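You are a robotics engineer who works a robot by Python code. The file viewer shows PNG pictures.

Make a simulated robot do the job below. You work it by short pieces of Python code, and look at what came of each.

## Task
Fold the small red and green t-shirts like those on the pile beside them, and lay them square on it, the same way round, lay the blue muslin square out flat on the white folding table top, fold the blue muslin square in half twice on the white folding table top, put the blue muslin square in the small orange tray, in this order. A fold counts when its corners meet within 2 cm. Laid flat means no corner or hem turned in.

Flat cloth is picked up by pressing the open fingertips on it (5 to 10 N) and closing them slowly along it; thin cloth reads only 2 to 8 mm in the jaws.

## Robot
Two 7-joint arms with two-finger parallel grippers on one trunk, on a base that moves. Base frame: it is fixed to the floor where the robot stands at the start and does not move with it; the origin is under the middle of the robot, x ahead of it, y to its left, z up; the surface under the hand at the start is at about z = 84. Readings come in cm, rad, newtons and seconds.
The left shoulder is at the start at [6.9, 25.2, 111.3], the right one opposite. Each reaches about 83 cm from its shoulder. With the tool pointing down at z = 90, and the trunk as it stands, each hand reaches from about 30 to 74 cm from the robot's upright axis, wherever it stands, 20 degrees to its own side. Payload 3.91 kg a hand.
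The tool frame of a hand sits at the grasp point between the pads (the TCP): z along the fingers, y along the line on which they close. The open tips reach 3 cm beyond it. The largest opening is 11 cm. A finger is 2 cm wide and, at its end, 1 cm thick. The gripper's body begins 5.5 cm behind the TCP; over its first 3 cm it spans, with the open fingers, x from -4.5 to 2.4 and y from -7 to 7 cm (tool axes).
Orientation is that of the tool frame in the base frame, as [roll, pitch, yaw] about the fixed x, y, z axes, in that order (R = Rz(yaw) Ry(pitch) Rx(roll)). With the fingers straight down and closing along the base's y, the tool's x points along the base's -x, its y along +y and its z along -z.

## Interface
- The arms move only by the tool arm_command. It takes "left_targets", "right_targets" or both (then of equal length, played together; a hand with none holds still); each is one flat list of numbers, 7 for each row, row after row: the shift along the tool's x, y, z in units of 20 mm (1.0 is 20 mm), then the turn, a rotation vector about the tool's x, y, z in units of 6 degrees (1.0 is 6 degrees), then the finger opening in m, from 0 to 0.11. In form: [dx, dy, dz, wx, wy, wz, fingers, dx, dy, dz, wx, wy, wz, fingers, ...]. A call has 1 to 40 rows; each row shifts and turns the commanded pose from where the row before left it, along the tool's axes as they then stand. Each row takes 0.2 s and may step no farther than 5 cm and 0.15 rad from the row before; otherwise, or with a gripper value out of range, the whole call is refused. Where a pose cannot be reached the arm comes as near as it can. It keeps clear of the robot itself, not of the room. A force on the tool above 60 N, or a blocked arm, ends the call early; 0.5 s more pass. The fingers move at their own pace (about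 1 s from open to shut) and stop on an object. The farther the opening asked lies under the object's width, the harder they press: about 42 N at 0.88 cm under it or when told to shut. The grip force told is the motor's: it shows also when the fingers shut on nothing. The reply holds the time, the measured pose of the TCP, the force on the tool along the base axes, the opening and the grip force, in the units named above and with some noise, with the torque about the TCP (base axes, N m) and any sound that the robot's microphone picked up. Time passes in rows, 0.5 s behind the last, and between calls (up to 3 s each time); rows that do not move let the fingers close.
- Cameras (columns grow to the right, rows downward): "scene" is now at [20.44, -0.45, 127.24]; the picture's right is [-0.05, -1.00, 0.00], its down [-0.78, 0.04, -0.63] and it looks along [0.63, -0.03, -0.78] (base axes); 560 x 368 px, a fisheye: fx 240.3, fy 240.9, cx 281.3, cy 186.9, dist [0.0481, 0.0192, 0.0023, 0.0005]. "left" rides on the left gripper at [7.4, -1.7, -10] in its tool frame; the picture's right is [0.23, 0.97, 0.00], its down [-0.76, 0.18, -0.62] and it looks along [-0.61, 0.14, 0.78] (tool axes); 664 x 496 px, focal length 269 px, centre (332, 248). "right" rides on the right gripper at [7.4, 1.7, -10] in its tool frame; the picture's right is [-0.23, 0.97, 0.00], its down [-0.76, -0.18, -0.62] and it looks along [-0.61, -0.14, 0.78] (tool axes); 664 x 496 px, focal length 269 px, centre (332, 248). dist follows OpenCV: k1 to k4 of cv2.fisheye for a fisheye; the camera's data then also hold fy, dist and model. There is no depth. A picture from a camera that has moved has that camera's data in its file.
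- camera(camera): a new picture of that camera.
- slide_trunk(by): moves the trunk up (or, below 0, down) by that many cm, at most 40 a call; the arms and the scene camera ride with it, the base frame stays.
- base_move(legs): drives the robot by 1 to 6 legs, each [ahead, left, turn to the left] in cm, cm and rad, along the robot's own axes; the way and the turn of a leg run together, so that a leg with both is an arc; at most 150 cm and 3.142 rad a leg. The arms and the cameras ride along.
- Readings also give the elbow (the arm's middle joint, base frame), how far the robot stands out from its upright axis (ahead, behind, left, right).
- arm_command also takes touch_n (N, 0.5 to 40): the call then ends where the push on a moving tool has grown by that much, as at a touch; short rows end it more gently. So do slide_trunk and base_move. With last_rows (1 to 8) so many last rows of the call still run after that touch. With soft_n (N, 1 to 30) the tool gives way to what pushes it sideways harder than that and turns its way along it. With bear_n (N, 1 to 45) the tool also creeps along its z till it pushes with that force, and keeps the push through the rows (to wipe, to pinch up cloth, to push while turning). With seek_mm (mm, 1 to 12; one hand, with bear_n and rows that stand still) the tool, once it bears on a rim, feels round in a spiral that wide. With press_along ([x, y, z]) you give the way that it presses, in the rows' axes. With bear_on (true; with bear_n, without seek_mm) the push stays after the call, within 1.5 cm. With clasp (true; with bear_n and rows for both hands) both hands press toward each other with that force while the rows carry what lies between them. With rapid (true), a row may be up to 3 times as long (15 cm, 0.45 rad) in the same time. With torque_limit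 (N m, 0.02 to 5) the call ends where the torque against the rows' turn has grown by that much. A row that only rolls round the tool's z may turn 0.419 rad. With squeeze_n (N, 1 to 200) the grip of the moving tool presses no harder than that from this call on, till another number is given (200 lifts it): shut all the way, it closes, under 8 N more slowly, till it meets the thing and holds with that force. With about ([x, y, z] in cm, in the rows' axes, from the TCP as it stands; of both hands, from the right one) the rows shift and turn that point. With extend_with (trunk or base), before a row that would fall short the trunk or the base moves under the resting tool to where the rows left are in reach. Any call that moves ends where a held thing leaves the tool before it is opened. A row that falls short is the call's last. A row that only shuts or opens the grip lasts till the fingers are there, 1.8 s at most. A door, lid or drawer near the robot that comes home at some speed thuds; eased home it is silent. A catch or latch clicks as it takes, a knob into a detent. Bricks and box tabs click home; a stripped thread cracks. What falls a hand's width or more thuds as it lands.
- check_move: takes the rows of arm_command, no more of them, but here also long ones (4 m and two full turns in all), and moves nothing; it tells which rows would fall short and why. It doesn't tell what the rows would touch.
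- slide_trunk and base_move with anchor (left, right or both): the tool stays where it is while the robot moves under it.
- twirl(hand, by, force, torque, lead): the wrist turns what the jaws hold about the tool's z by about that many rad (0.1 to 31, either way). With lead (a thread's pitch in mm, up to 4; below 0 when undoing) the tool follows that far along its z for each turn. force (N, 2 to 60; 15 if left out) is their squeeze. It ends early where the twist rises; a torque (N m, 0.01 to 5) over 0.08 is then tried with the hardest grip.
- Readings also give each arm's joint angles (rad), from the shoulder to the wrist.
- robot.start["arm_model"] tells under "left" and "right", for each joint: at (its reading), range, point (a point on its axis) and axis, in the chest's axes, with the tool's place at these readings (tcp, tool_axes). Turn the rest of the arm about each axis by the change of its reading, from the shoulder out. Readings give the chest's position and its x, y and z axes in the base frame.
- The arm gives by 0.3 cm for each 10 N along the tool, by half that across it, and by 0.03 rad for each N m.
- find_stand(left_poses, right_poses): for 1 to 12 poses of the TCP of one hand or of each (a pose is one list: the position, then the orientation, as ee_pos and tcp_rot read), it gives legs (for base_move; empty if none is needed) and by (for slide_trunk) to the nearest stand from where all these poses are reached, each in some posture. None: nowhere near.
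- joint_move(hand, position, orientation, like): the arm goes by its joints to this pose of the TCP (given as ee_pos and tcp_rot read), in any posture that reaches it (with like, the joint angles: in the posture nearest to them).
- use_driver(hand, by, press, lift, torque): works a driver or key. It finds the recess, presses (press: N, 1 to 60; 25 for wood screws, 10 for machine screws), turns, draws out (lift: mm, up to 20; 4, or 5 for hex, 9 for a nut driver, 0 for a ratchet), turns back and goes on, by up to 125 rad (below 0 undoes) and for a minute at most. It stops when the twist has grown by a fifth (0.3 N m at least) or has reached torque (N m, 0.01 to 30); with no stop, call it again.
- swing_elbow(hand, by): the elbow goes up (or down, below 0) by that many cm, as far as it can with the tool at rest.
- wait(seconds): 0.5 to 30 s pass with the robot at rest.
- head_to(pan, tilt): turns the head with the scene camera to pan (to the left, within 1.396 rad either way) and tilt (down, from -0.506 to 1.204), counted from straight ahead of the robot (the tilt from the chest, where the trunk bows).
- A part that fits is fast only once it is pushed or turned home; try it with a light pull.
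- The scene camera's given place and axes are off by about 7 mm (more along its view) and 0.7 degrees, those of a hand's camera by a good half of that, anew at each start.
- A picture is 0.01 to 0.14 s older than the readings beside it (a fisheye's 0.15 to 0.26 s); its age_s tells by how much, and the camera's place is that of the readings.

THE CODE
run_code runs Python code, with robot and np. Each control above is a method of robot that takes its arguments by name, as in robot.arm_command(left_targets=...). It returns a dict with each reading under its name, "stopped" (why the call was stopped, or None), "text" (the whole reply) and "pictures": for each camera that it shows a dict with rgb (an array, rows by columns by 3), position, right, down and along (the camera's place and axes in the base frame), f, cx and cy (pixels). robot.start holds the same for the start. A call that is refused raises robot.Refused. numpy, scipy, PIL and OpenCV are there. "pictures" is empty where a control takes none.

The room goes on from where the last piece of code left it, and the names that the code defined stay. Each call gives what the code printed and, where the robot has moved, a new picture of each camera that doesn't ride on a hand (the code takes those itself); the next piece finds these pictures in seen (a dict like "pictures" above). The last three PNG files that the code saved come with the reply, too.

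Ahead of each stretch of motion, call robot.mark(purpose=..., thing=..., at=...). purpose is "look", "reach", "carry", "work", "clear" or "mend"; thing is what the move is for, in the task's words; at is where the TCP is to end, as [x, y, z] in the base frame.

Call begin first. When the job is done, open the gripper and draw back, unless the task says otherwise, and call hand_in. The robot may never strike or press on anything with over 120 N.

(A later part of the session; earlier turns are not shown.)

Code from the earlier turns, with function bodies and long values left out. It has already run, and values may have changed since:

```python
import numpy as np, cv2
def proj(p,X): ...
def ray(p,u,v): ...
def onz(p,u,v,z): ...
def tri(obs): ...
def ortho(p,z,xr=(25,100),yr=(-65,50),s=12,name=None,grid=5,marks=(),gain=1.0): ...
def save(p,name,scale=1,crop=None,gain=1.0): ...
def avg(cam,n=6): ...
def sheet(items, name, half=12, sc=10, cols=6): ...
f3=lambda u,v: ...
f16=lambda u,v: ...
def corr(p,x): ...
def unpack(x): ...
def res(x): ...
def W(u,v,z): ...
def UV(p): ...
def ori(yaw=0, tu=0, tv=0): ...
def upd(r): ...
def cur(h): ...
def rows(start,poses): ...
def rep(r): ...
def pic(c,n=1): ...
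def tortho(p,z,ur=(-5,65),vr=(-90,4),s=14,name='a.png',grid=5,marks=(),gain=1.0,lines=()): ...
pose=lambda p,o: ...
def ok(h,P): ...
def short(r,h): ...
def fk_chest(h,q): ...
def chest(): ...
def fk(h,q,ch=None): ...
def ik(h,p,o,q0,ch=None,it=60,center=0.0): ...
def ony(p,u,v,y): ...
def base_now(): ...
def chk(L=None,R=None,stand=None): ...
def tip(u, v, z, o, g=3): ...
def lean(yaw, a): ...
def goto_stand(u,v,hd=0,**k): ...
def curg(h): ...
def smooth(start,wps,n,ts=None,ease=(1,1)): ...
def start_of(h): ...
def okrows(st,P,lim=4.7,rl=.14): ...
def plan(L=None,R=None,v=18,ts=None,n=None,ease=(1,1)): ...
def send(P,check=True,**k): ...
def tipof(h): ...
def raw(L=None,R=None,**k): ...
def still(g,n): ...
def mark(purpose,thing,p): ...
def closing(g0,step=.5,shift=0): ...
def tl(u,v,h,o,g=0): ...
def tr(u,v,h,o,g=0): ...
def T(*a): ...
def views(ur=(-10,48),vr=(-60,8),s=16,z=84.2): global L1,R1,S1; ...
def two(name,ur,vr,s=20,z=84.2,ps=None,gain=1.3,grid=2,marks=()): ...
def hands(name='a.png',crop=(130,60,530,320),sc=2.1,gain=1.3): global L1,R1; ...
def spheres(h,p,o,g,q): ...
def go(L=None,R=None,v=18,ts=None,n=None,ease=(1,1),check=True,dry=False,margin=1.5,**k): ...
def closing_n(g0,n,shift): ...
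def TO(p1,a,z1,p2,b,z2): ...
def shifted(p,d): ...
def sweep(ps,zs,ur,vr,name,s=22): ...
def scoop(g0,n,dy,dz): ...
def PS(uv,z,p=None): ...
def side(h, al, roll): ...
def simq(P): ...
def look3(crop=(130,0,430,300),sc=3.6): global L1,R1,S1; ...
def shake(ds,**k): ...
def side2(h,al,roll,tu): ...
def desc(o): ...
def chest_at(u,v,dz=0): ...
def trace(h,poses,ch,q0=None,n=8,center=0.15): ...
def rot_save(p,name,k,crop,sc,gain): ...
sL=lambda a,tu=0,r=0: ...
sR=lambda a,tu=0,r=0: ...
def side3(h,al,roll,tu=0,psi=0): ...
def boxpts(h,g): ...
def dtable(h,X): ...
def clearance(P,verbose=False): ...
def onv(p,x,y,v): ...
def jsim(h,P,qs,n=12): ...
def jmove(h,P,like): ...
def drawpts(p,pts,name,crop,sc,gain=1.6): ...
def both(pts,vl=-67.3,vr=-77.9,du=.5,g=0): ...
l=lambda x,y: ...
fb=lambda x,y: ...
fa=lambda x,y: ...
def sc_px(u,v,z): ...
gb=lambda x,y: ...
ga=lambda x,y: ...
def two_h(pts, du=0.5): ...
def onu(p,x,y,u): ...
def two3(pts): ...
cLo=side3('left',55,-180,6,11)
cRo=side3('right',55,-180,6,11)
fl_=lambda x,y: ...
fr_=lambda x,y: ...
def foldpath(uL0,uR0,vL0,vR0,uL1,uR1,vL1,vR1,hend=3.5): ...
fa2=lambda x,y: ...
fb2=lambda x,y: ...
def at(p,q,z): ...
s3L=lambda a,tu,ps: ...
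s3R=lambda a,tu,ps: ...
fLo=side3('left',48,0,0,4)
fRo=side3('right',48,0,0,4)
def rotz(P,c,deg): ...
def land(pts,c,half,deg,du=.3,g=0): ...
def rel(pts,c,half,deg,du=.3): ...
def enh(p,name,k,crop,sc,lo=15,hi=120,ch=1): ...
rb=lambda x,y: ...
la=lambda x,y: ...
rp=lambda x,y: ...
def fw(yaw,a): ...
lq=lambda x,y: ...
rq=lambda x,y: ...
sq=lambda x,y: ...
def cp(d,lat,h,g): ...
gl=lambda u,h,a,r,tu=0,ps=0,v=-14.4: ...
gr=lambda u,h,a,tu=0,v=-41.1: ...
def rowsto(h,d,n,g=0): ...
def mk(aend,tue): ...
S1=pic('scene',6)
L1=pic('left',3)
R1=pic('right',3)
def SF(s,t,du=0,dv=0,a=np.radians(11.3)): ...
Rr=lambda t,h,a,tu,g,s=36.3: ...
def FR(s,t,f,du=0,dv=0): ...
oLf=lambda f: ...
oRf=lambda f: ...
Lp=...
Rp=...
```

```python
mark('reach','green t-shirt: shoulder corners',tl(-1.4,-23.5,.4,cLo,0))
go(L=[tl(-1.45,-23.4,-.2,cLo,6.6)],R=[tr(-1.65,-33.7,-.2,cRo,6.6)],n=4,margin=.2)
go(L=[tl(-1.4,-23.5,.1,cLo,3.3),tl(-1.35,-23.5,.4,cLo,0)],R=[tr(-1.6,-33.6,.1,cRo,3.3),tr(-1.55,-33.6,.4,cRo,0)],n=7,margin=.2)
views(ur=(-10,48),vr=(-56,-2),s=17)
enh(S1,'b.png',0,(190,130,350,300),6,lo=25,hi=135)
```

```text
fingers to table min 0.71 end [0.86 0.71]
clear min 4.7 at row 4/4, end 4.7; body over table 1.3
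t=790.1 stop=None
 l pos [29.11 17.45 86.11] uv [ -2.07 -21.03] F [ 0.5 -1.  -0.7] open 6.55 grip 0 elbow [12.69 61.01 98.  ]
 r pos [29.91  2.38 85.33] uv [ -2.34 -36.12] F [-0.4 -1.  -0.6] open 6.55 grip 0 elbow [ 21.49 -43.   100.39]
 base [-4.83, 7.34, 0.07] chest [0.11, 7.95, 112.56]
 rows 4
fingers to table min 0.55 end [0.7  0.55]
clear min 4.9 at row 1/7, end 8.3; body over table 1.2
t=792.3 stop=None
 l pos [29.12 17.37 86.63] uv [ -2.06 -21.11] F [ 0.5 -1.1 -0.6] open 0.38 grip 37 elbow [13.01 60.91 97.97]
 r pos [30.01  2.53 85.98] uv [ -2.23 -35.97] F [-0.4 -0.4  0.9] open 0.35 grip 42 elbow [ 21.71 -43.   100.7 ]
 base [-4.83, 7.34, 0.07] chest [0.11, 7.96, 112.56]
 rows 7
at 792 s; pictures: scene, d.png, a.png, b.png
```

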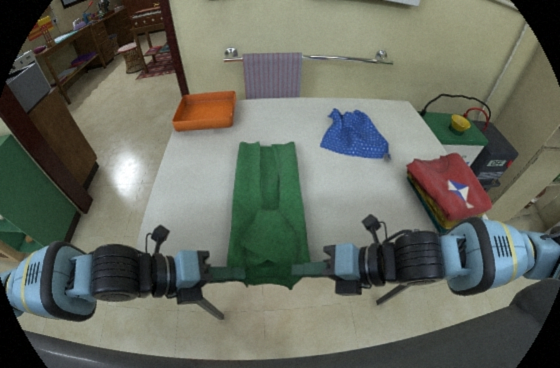

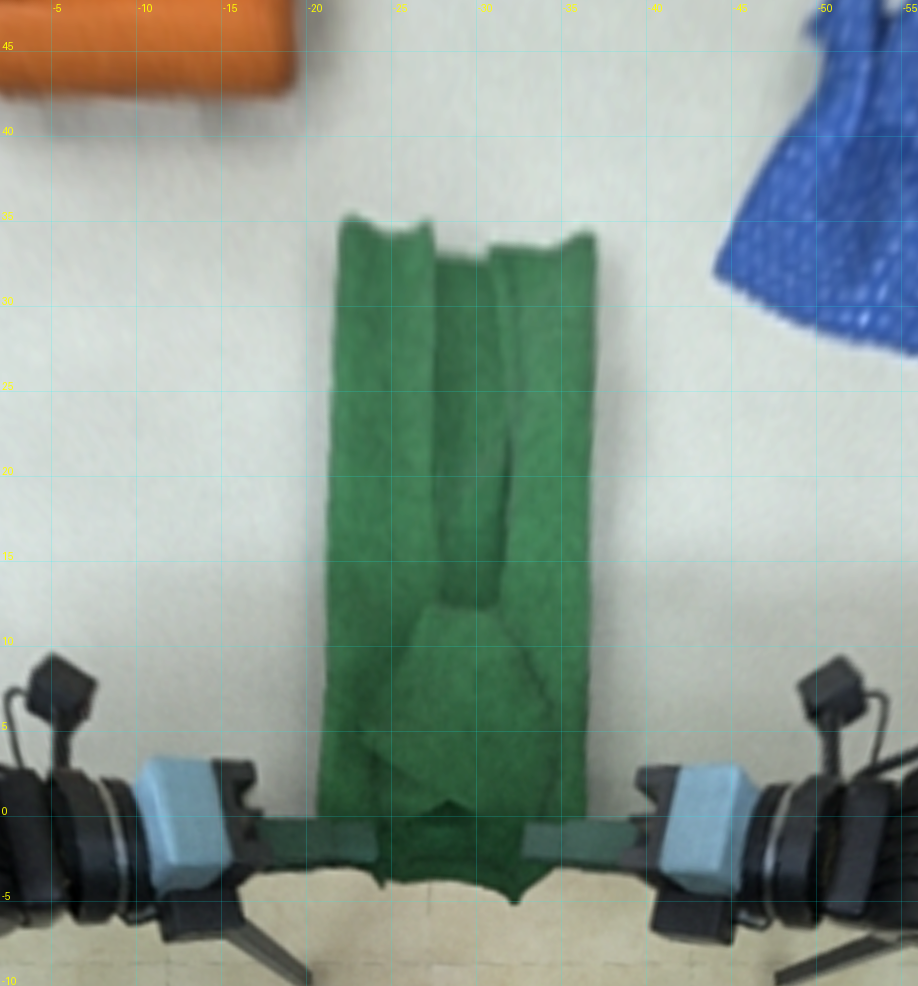

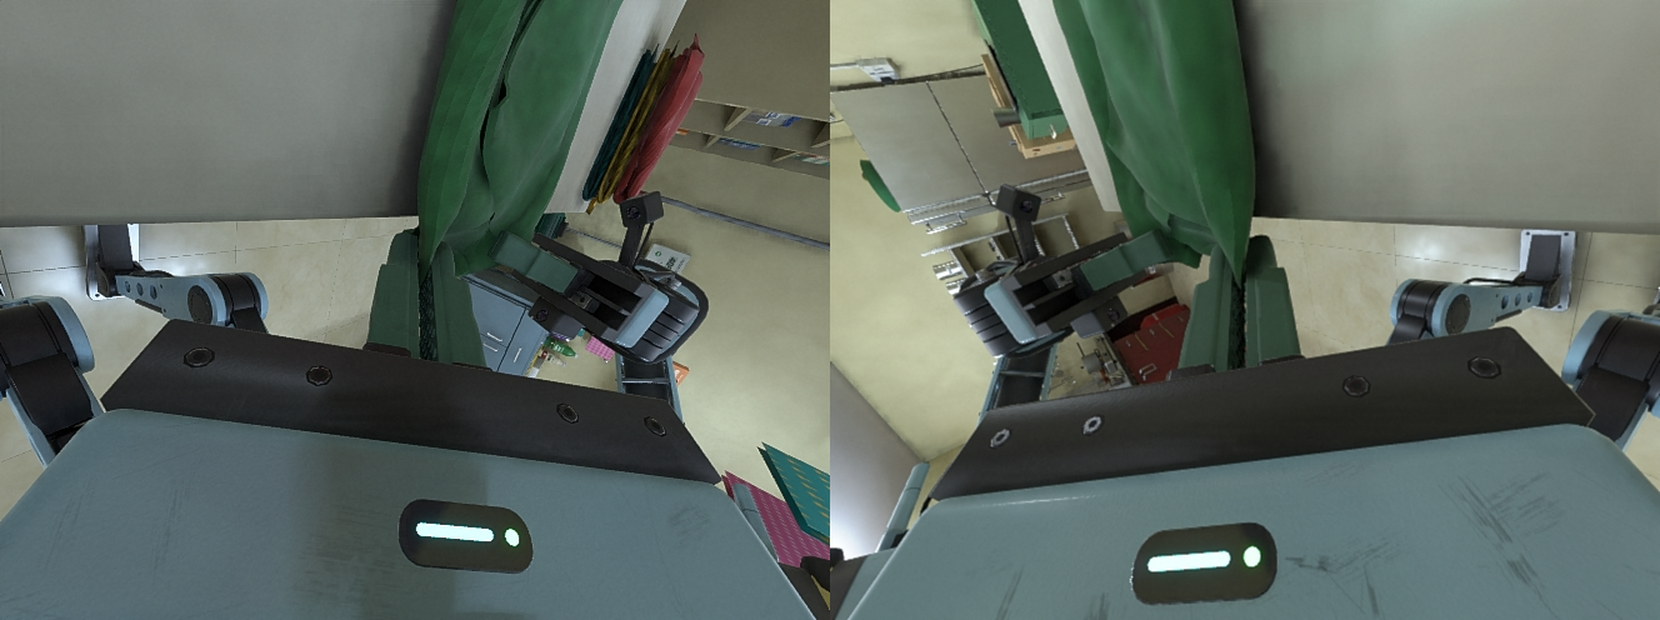

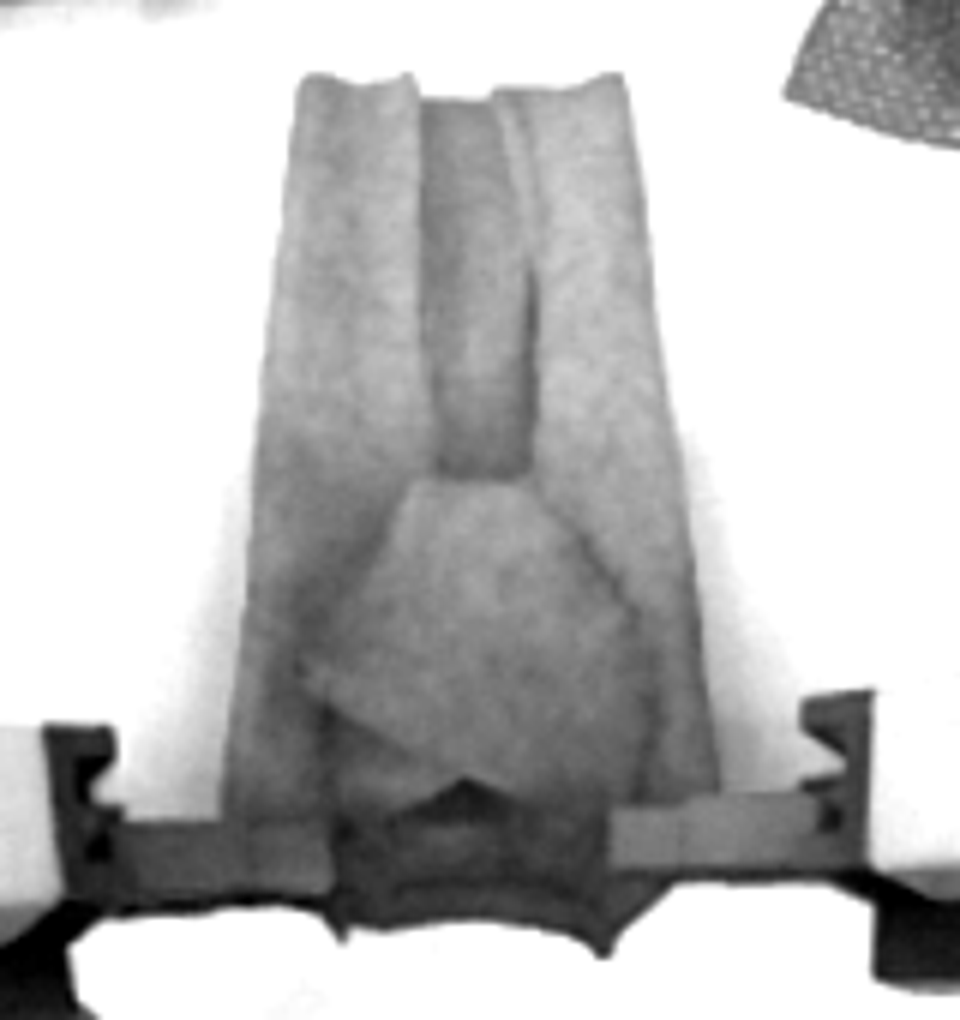

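```python
fp=foldpath(-1.35,-1.55,-23.5,-33.6,32.3,31.2,-23.9,-35.1,2.8)
mark('work','green t-shirt: fold in half',fp['L'][-1])
go(L=fp['L'][:7],R=fp['R'][:7],v=14,margin=.2)
views(ur=(-4,48),vr=(-56,-2),s=18)
enh(S1,'b.png',0,(200,100,340,230),7,lo=25,hi=135)
```

```text
fingers to table min 1.21 end [4.92 4.92]
clear min 8.4 at row 1/24, end 9.8; body over table 1.6
t=797.5 stop=None
 l pos [62.03 19.47 91.85] uv [ 30.91 -21.35] F [ 0.3 -1.  -0.3] open 0.35 grip 36 elbow [ 30.99  43.61 104.2 ]
 r pos [62.18  2.91 90.97] uv [ 29.89 -37.88] F [-0.2 -0.9 -0.5] open 0.33 grip 43 elbow [ 35.   -25.6  103.72]
 base [-4.82, 7.34, 0.07] chest [0.14, 7.94, 112.41]
 rows 24
at 798 s; pictures: scene, d.png, a.png, b.png
```

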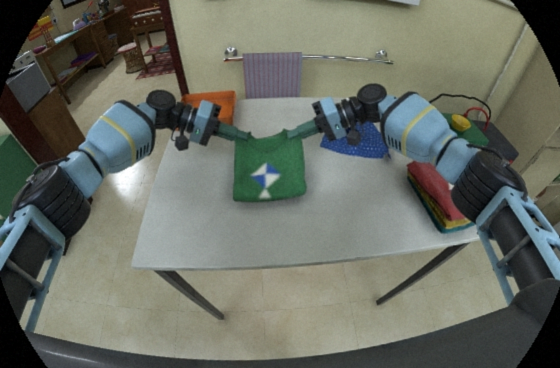

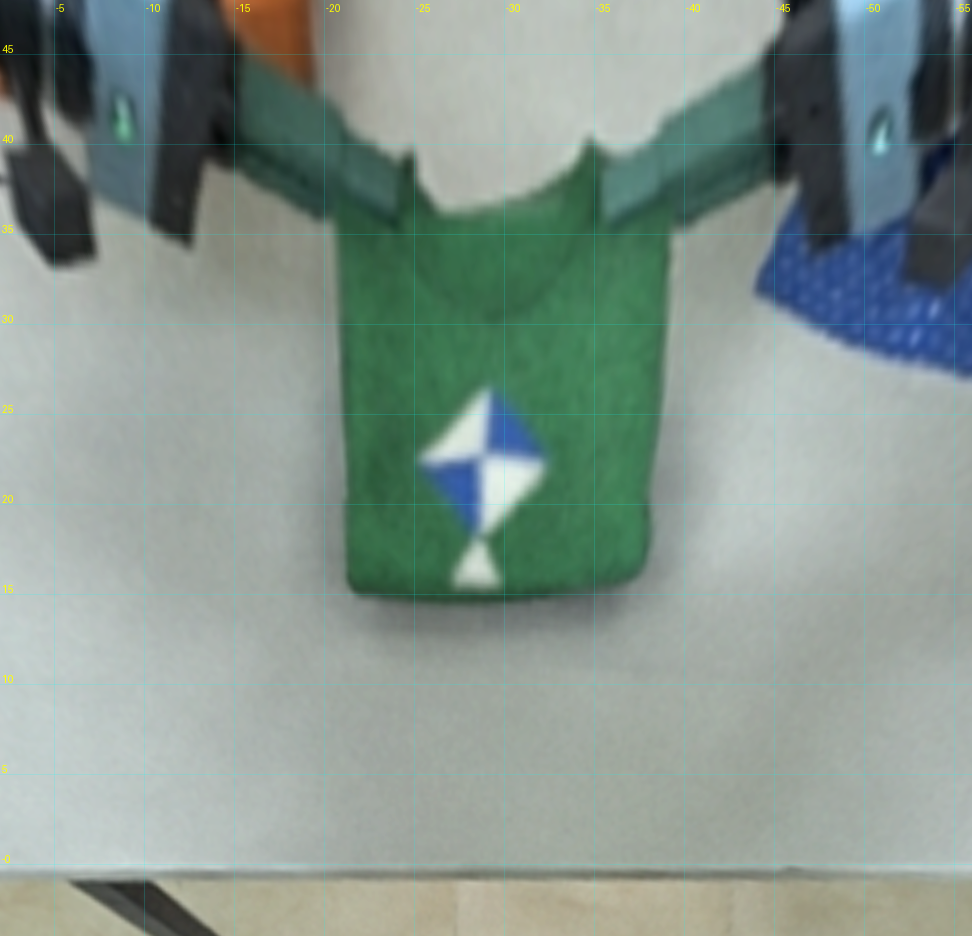

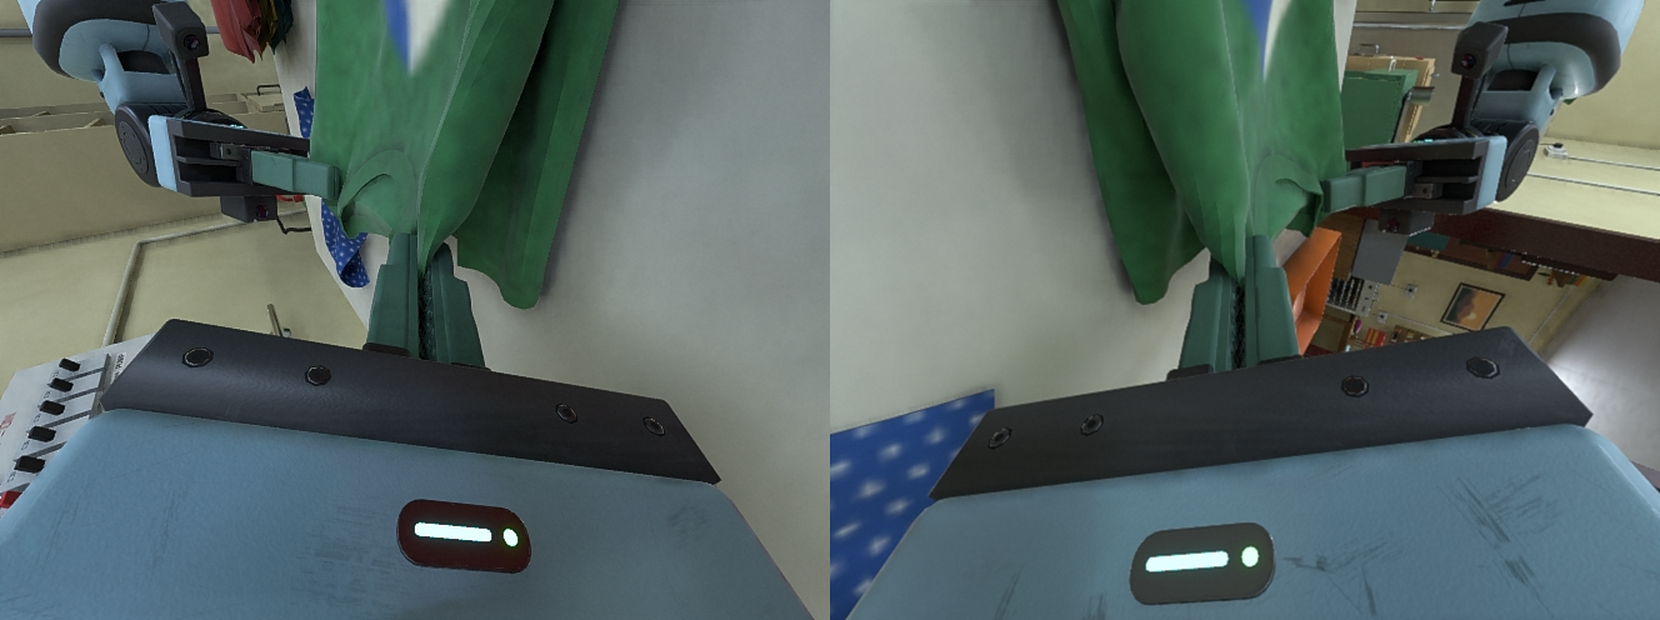

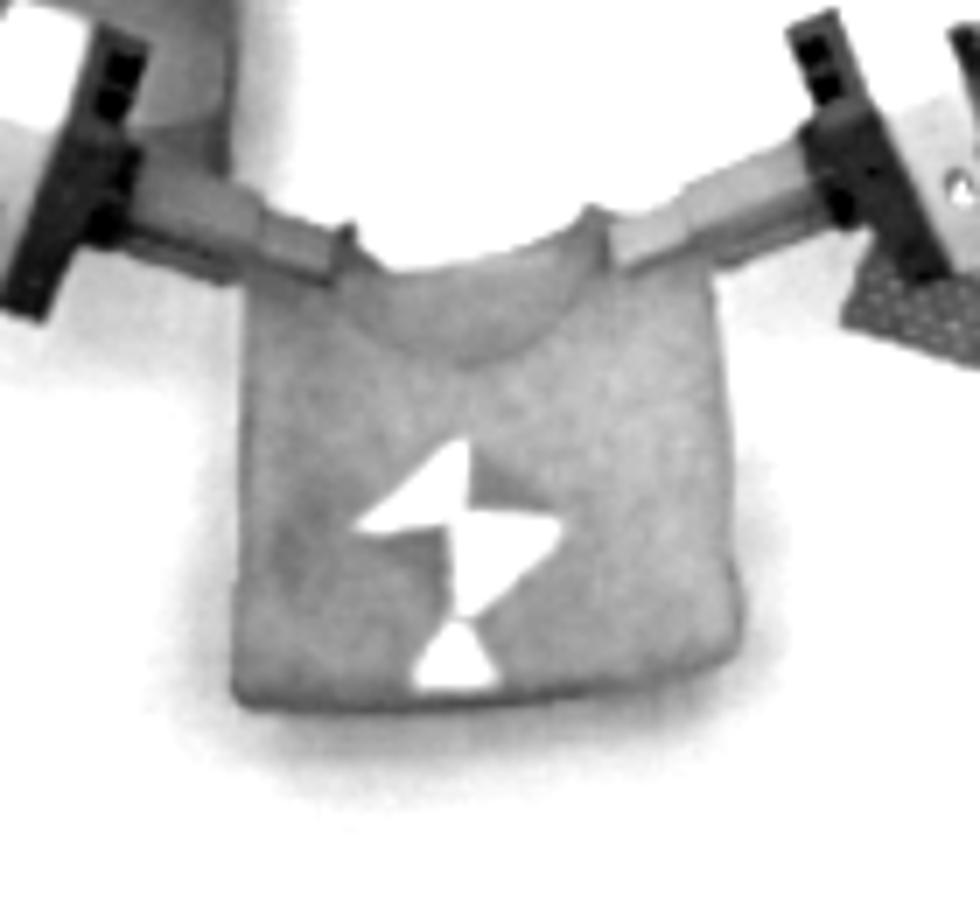

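```python
for h in (.5,1,1.5): print(h,'L',at(L1,(422,246),84.4+h),at(L1,(433,232),84.4+h),at(L1,(370,213),84.4+h),'R',at(R1,(254,243),83.7+h),at(R1,(244,234),83.7+h),at(R1,(275,220),83.7+h))
print(tipof('left'),tipof('right'))
for q in [(250,132),(284.5,129.5)]: print('HSP',onv(S1,*q,-25 if q[0]<260 else -34),at(S1,q,83.7+6),at(S1,q,83.7+6.5))
print('tips in scene',at(S1,(247.5,136.5),83.7+6.6),at(S1,(288,135),83.7+6.6))
```

```text
0.5 L [ 34.6 -22. ] [ 33.1 -21.5] [ 35.2 -28.1] R [ 33.7 -35.9] [ 32.5 -36.6] [ 33.2 -33.4]
1 L [ 34.1 -21.6] [ 32.7 -21.1] [ 34.7 -27.4] R [ 33.2 -36.4] [ 32. -37.] [ 32.7 -34. ]
1.5 L [ 33.6 -21.2] [ 32.2 -20.7] [ 34.2 -26.7] R [ 32.6 -36.8] [ 31.5 -37.5] [ 32.2 -34.6]
[ 30.92 -24.    90.46] [ 29.9  -35.22  89.57]
HSP [ 38.3  -25.     1.13] [ 32.  -25.5] [ 31.4 -25.6]
HSP [ 29.98 -34.     7.87] [ 32.4 -34.2] [ 31.8 -34.2]
tips in scene [ 29.5 -25. ] [ 29.4 -34.8]
at 798 s; pictures: none, as the robot has not moved
```

```python
uL,uR,vL,vR=32.3,31.4,-23.7,-34.75
mark('work','green t-shirt: lay the shoulders on the hem',tl(uL,vL,2.8,sL(58),0))
go(L=[tl(uL-.3,vL-.1,4.0,sL(59,0,-5),0),tl(uL,vL,2.8,sL(58),0)],R=[tr(uR-.3,vR-.1,4.0,sR(59,0,-5),0),tr(uR,vR,2.8,sR(58),0)],n=4,margin=.2)
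g=2.2;dv=g/2*np.cos(np.radians(58));dh=g/2*np.sin(np.radians(58))
Lp=[tl(uL,vL-dv,2.8+dh,sL(58),g),tl(uL+2,vL-dv,2.8+dh,s3L(58,0,4),g),tl(uL+4,vL-dv+.3,2.9+dh,s3L(57,0,8),g),tl(uL+4.2,vL+.8,6.5,s3L(52,0,8),g),tl(uL,vL+.8,9,s3L(44,0,5),1.2)]
Rp=[tr(uR,vR+dv,2.8+dh,sR(58),g),tr(uR+2,vR+dv,2.8+dh,s3R(58,0,4),g),tr(uR+4,vR+dv-.3,2.9+dh,s3R(57,0,8),g),tr(uR+4.2,vR-.8,6.5,s3R(52,0,8),g),tr(uR,vR-.8,9,s3R(44,0,5),1.2)]
mark('clear','green t-shirt: let go of the shoulders',Lp[-1])
go(L=Lp[:1],R=Rp[:1],n=3,margin=.2)
go(L=Lp[1:],R=Rp[1:],n=9,margin=.2)
views(ur=(-4,48),vr=(-56,-2),s=18)
enh(S1,'b.png',0,(200,100,340,230),7,lo=25,hi=135)
```

```text
fingers to table min 2.05 end [2.05 2.05]
clear min 9.5 at row 4/4, end 9.5; body over table 1.5
t=798.8 stop=None
 l pos [63.44 19.77 88.92] uv [ 32.34 -21.15] F [ 0.5 -0.7 -0.3] open 0.35 grip 36 elbow [ 32.09  39.59 104.29]
 r pos [63.67  3.61 88.24] uv [ 31.42 -37.28] F [-0.3 -1.2 -0.7] open 0.33 grip 42 elbow [ 35.8  -21.61 103.7 ]
 base [-4.83, 7.34, 0.07] chest [0.13, 7.94, 112.41]
 rows 4
fingers to table min 2.05 end [2.05 2.05]
clear min 7.1 at row 3/3, end 7.1; body over table 1.8
t=800.0 stop=None
 l pos [63.46 19.21 89.78] uv [ 32.32 -21.71] F [ 0.5 -0.8 -0.3] open 2.15 grip 0 elbow [ 32.21  39.6  104.59]
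 r pos [63.64  4.21 89.09] uv [ 31.44 -36.68] F [ 0.1 -0.7 -0.7] open 2.25 grip 0 elbow [ 35.9 -21.7 104.1]
 base [-4.83, 7.34, 0.07] chest [0.14, 7.94, 112.41]
 rows 3
fingers to table min 2.01 end [7.99 7.99]
clear min 7.1 at row 1/9, end 9.6; body over table 2.3
NOT SENT: left hand would fall short: row 3 (row 3: the arm is stretched; short by 0.9 cm and 0.035 rad; another posture of the arm reaches the last pose; with extend_with the robot looks for a place from which the rows are in reach)
Traceback (most recent call last):
  File "code294", line 9, in <module>
    go(L=Lp[1:],R=Rp[1:],n=9,margin=.2)
    ~~^^^^^^^^^^^^^^^^^^^^^^^^^^^^^^^^^
Exception: reach
at 800 s; pictures: scene
```

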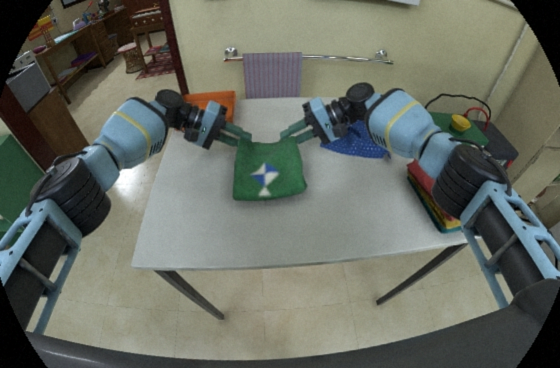

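```python
Lp=[tl(uL+2,vL-dv+.2,2.8+dh,s3L(58,0,7),g),tl(uL+3.9,vL-dv+.9,2.9+dh,s3L(57,0,14),g),tl(uL+4.0,vL+1.4,6.5,s3L(52,0,13),g),tl(uL,vL+1,9,s3L(44,0,6),1.2)]
Rp=[tr(uR+2,vR+dv-.2,2.8+dh,s3R(58,0,6),g),tr(uR+4,vR+dv-.9,2.9+dh,s3R(57,0,12),g),tr(uR+4.1,vR-1.4,6.5,s3R(52,0,12),g),tr(uR,vR-1,9,s3R(44,0,6),1.2)]
go(L=Lp,R=Rp,n=9,margin=.2)
views(ur=(-4,48),vr=(-56,-2),s=18)
enh(S1,'b.png',0,(200,100,340,230),7,lo=25,hi=135)
```

```text
fingers to table min 2.01 end [7.99 7.99]
clear min 7.2 at row 1/9, end 10.0; body over table 2.3
t=802.3 stop=None
 l pos [63.08 20.31 95.63] uv [ 32.02 -20.58] F [ 0.4 -0.7 -0.5] open 1.35 grip 0 elbow [ 31.8   43.9  110.68]
 r pos [63.47  3.05 94.97] uv [ 31.18 -37.83] F [-0.1 -0.9 -0.4] open 1.32 grip 0 elbow [ 36.09 -24.99 110.4 ]
 base [-4.82, 7.34, 0.07] chest [0.15, 7.95, 112.42]
 rows 9
at 802 s; pictures: scene, d.png, a.png, b.png
```

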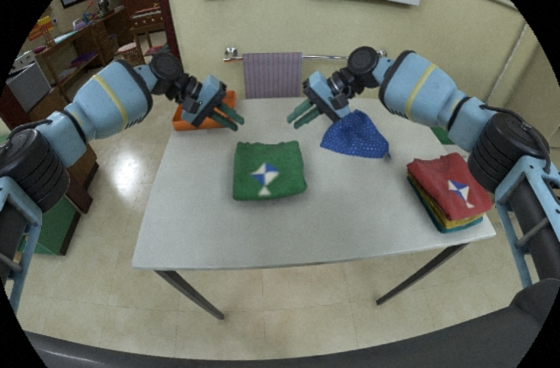

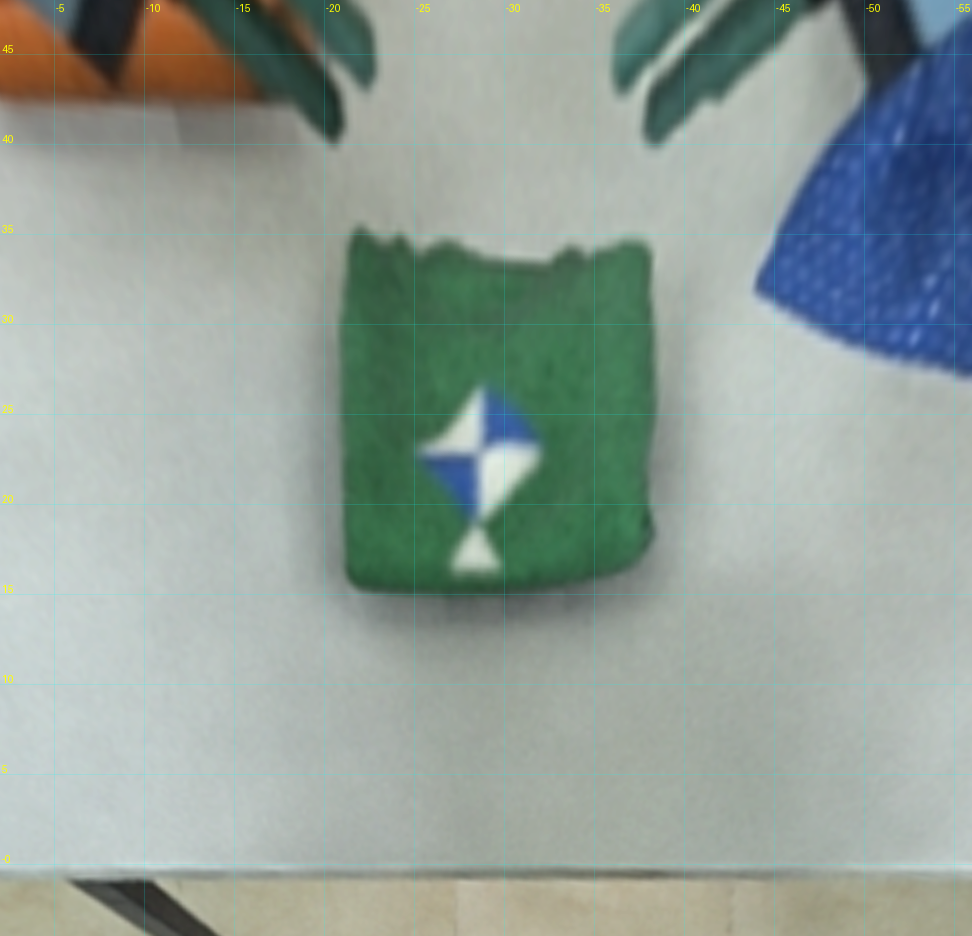

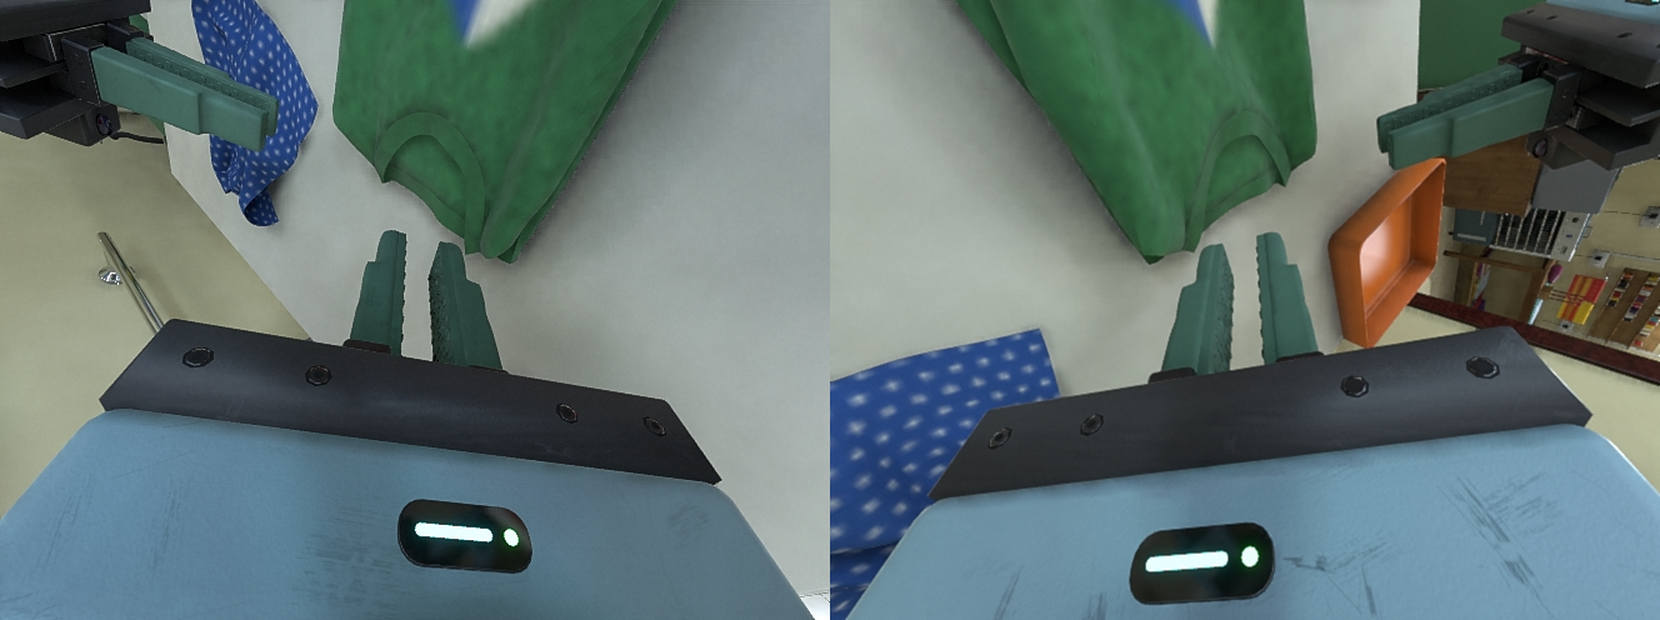

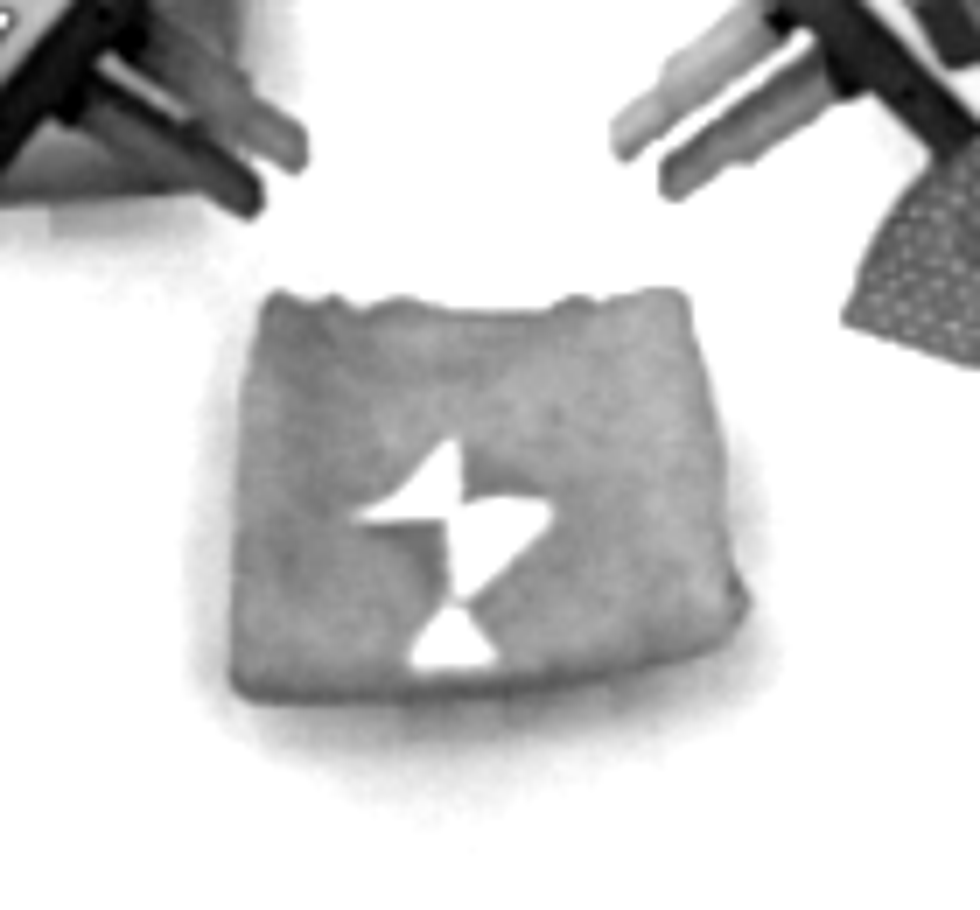

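```python
Lp=[tl(25,-23.6,9,sL(36),0),tl(20,-24.3,6,sL(30),0),tl(19.7,-24.6,1.55,sL(30),0)]
Rp=[tr(25,-35.0,9,sR(36),0),tr(20,-34.3,6,sR(30),0),tr(19.7,-34.0,1.55,sR(30),0)]
mark('reach','folded green t-shirt',Lp[-1])
go(L=Lp,R=Rp,v=14,margin=1.0)
mark('carry','folded green t-shirt: slide to the table edge',tl(2.1,-24.3,1.5,sL(30),0))
go(L=[tl(2.1,-24.2,1.5,sL(30),0)],R=[tr(1.55,-33.6,1.5,sR(30),0)],v=10,margin=1.0)
print(tipof('left'),tipof('right'))
views(ur=(-10,30),vr=(-50,-8),s=22)
enh(S1,'b.png',0,(190,180,350,310),7,lo=25,hi=135)
```

```text
fingers to table min 1.15 end [1.15 1.15]
clear min 6.1 at row 9/9, end 6.1; body over table 5.5
t=804.6 stop=None
 l pos [51.02 16.93 88.69] uv [ 19.75 -23.1 ] F [ 0.4 -0.7  0.9] open 0.00 grip 32 elbow [ 29.89  48.29 112.6 ]
 r pos [51.84  4.52 88.03] uv [ 19.69 -35.54] F [-0.4 -1.   1.2] open 0.00 grip 32 elbow [ 34.78 -29.1  112.19]
 base [-4.83, 7.34, 0.07] chest [0.09, 7.94, 112.58]
 rows 9
fingers to table min 1.10 end [1.1 1.1]
clear min 6.1 at row 11/11, end 6.1; body over table 5.5
t=807.3 stop=None
 l pos [33.45 16.14 88.55] uv [  2.17 -22.64] F [ 0.8 -0.9  1.2] open 0.00 grip 33 elbow [ 26.21  53.3  117.  ]
 r pos [33.67  3.69 87.91] uv [  1.5  -35.08] F [ 0.8 -0.5  3.3] open 0.00 grip 33 elbow [ 31.91 -34.31 115.91]
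 base [-4.82, 7.34, 0.07] chest [0.09, 7.95, 112.56]
 rows 11
[  2.17 -24.15  85.96] [  1.51 -33.58  85.31]
at 807 s; pictures: scene, d.png, a.png, b.png
```

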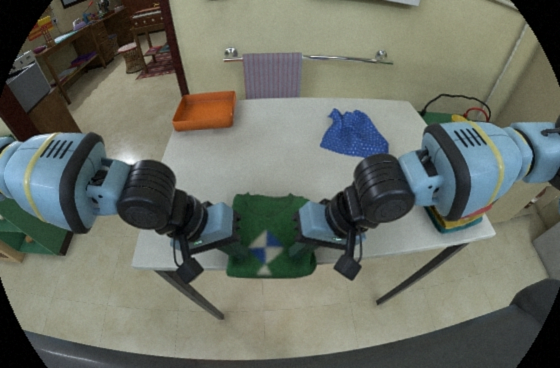

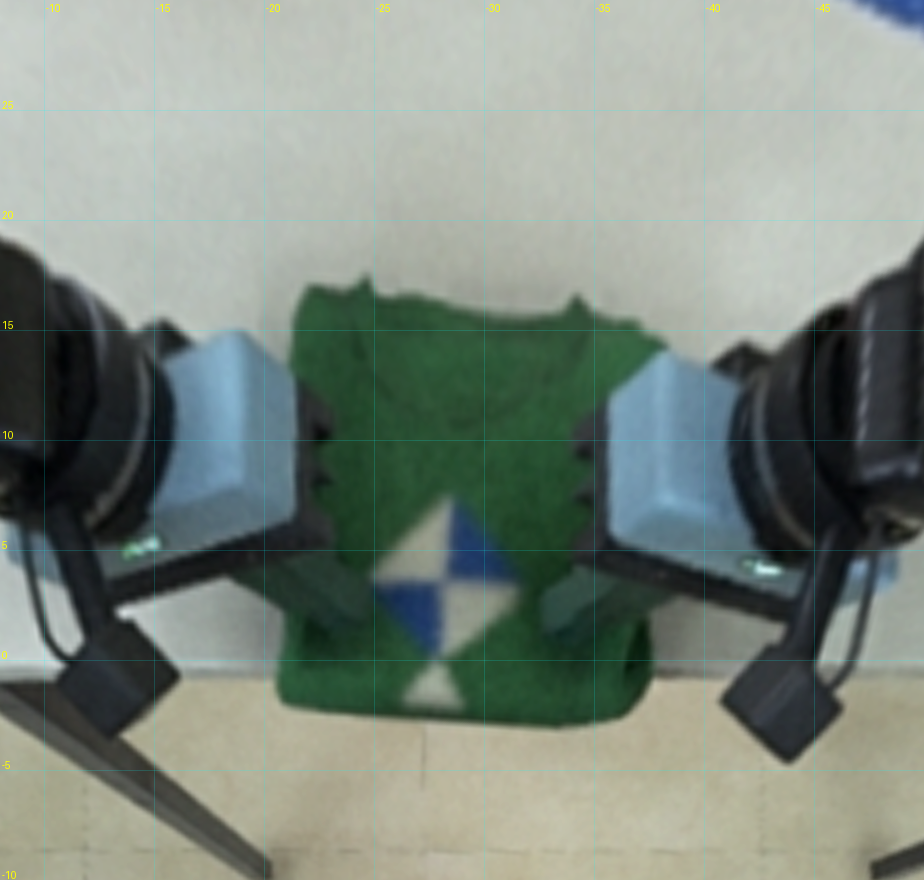

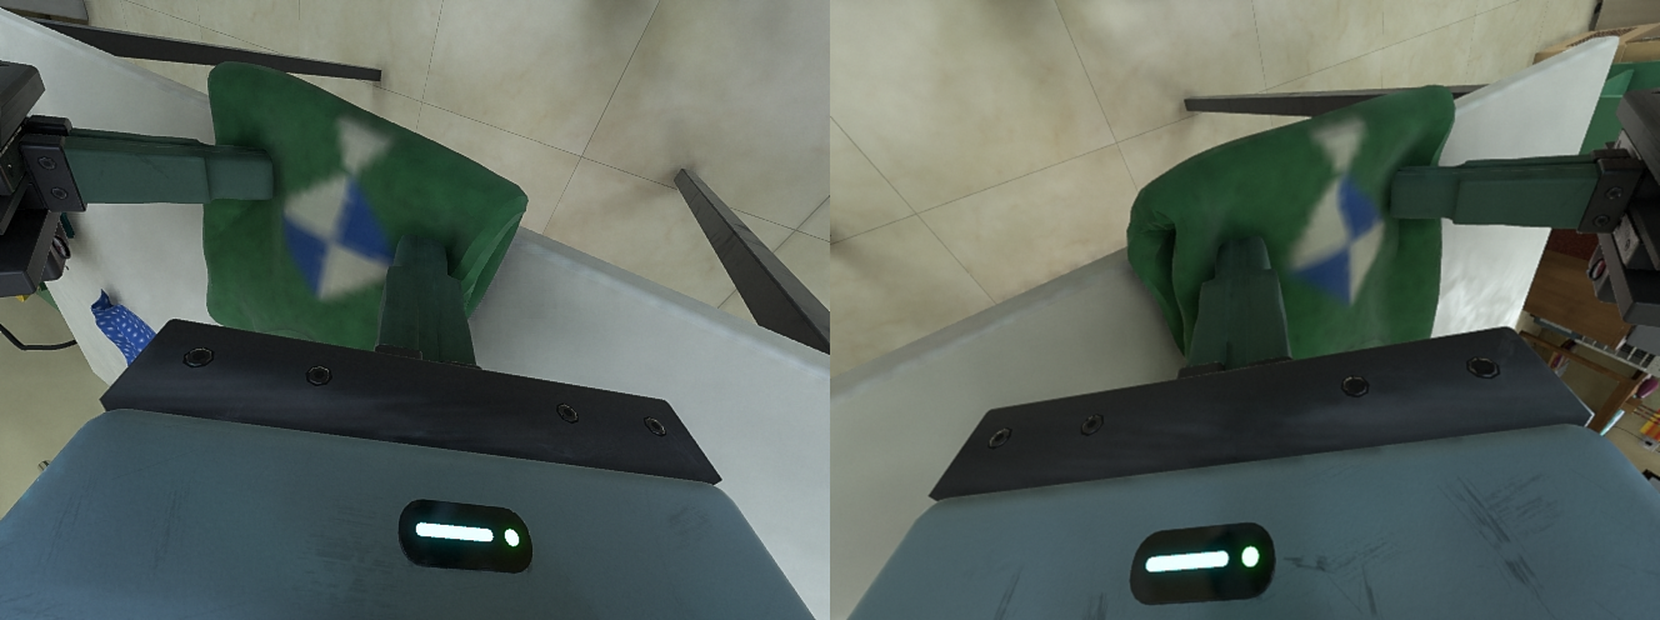

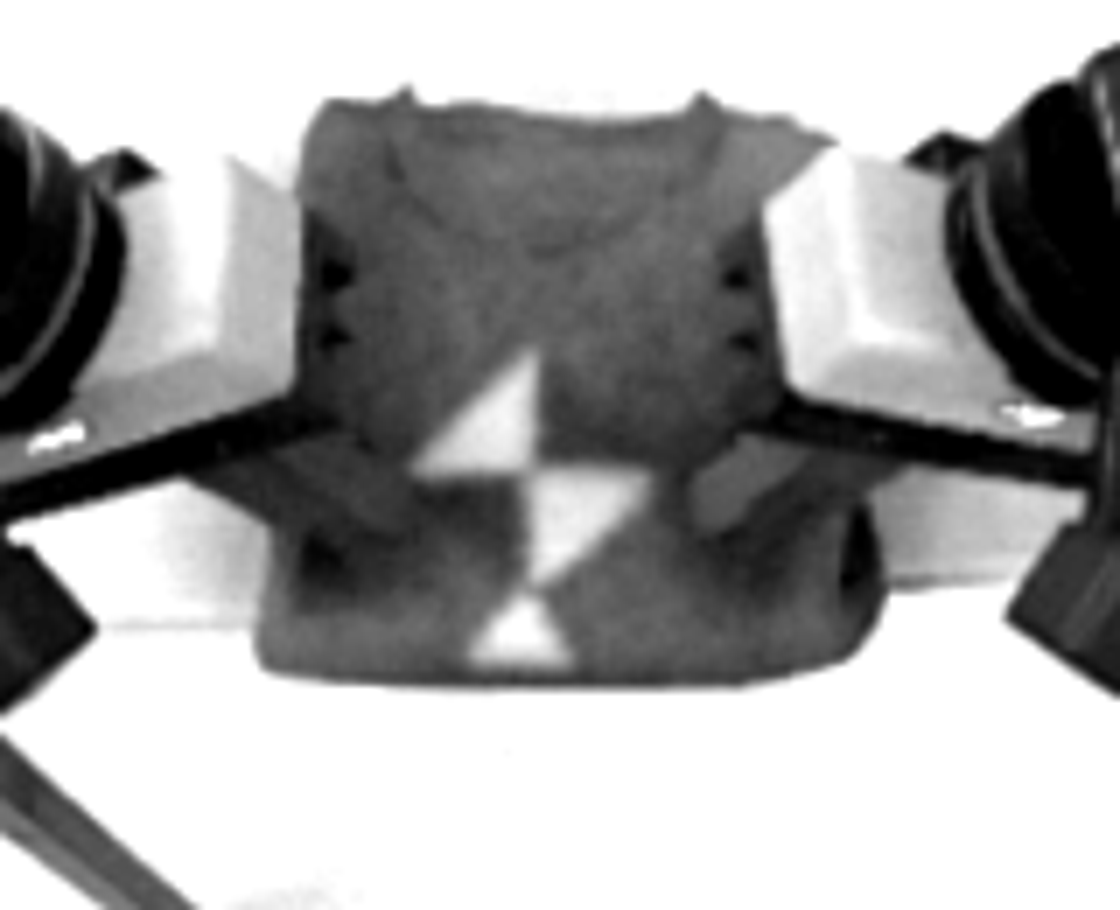

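```python
go(L=[tl(1.15,-24.15,1.5,sL(30),0)],R=[tr(1.05,-33.6,1.5,sR(30),0)],n=2,margin=1.0)
Lp=[tl(1.4,-23.4,4.4,side3('left',33,0,0,1),.8),tl(.7,-20.3,6.6,side3('left',41,0,0,3),4.4),tl(-1.1,-17.2,4.8,fLo,7),tl(-1.3,-17.2,1.1,fLo,7)]
Rp=[tr(1.2,-34.4,4.4,side3('right',33,0,0,1),.8),tr(.5,-38,6.6,side3('right',41,0,0,3),4.4),tr(-1.4,-41.1,4.8,fRo,7),tr(-1.6,-41.1,1.1,fRo,7)]
mark('reach','folded green t-shirt: corners of the fold',tl(-1.25,-23.7,.8,fLo,0))
go(L=Lp,R=Rp,n=11,margin=.2)
views(ur=(-10,30),vr=(-50,-8),s=22)
enh(S1,'b.png',0,(190,180,350,310),7,lo=25,hi=135)
```

```text
fingers to table min 1.08 end [1.1 1.1]
clear min 6.2 at row 2/2, end 6.2; body over table 5.4
t=808.0 stop=None
 l pos [32.4  16.03 88.6 ] uv [  1.11 -22.68] F [ 0.7 -0.8  0.8] open 0.00 grip 32 elbow [ 26.2  53.3 117.1]
 r pos [33.22  3.57 87.91] uv [  1.05 -35.16] F [ 0.9 -0.2  3.2] open 0.00 grip 33 elbow [ 31.81 -34.51 115.87]
 base [-4.83, 7.34, 0.07] chest [0.09, 7.95, 112.56]
 rows 2
fingers to table min 0.71 end [0.77 0.72]
clear min 6.5 at row 1/11, end 17.2; body over table 1.7
t=810.6 stop=None
 l pos [29.33 23.53 87.59] uv [ -1.42 -14.98] F [ 0.5 -0.8 -0.2] open 6.97 grip 0 elbow [ 14.8   63.19 111.68]
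 r pos [31.04 -4.69 86.91] uv [ -1.71 -43.25] F [-0.1 -0.8 -0.5] open 6.97 grip 0 elbow [ 20.89 -45.7  110.79]
 base [-4.83, 7.34, 0.07] chest [0.14, 7.96, 112.42]
 rows 11
at 811 s; pictures: scene, d.png, a.png, b.png
```

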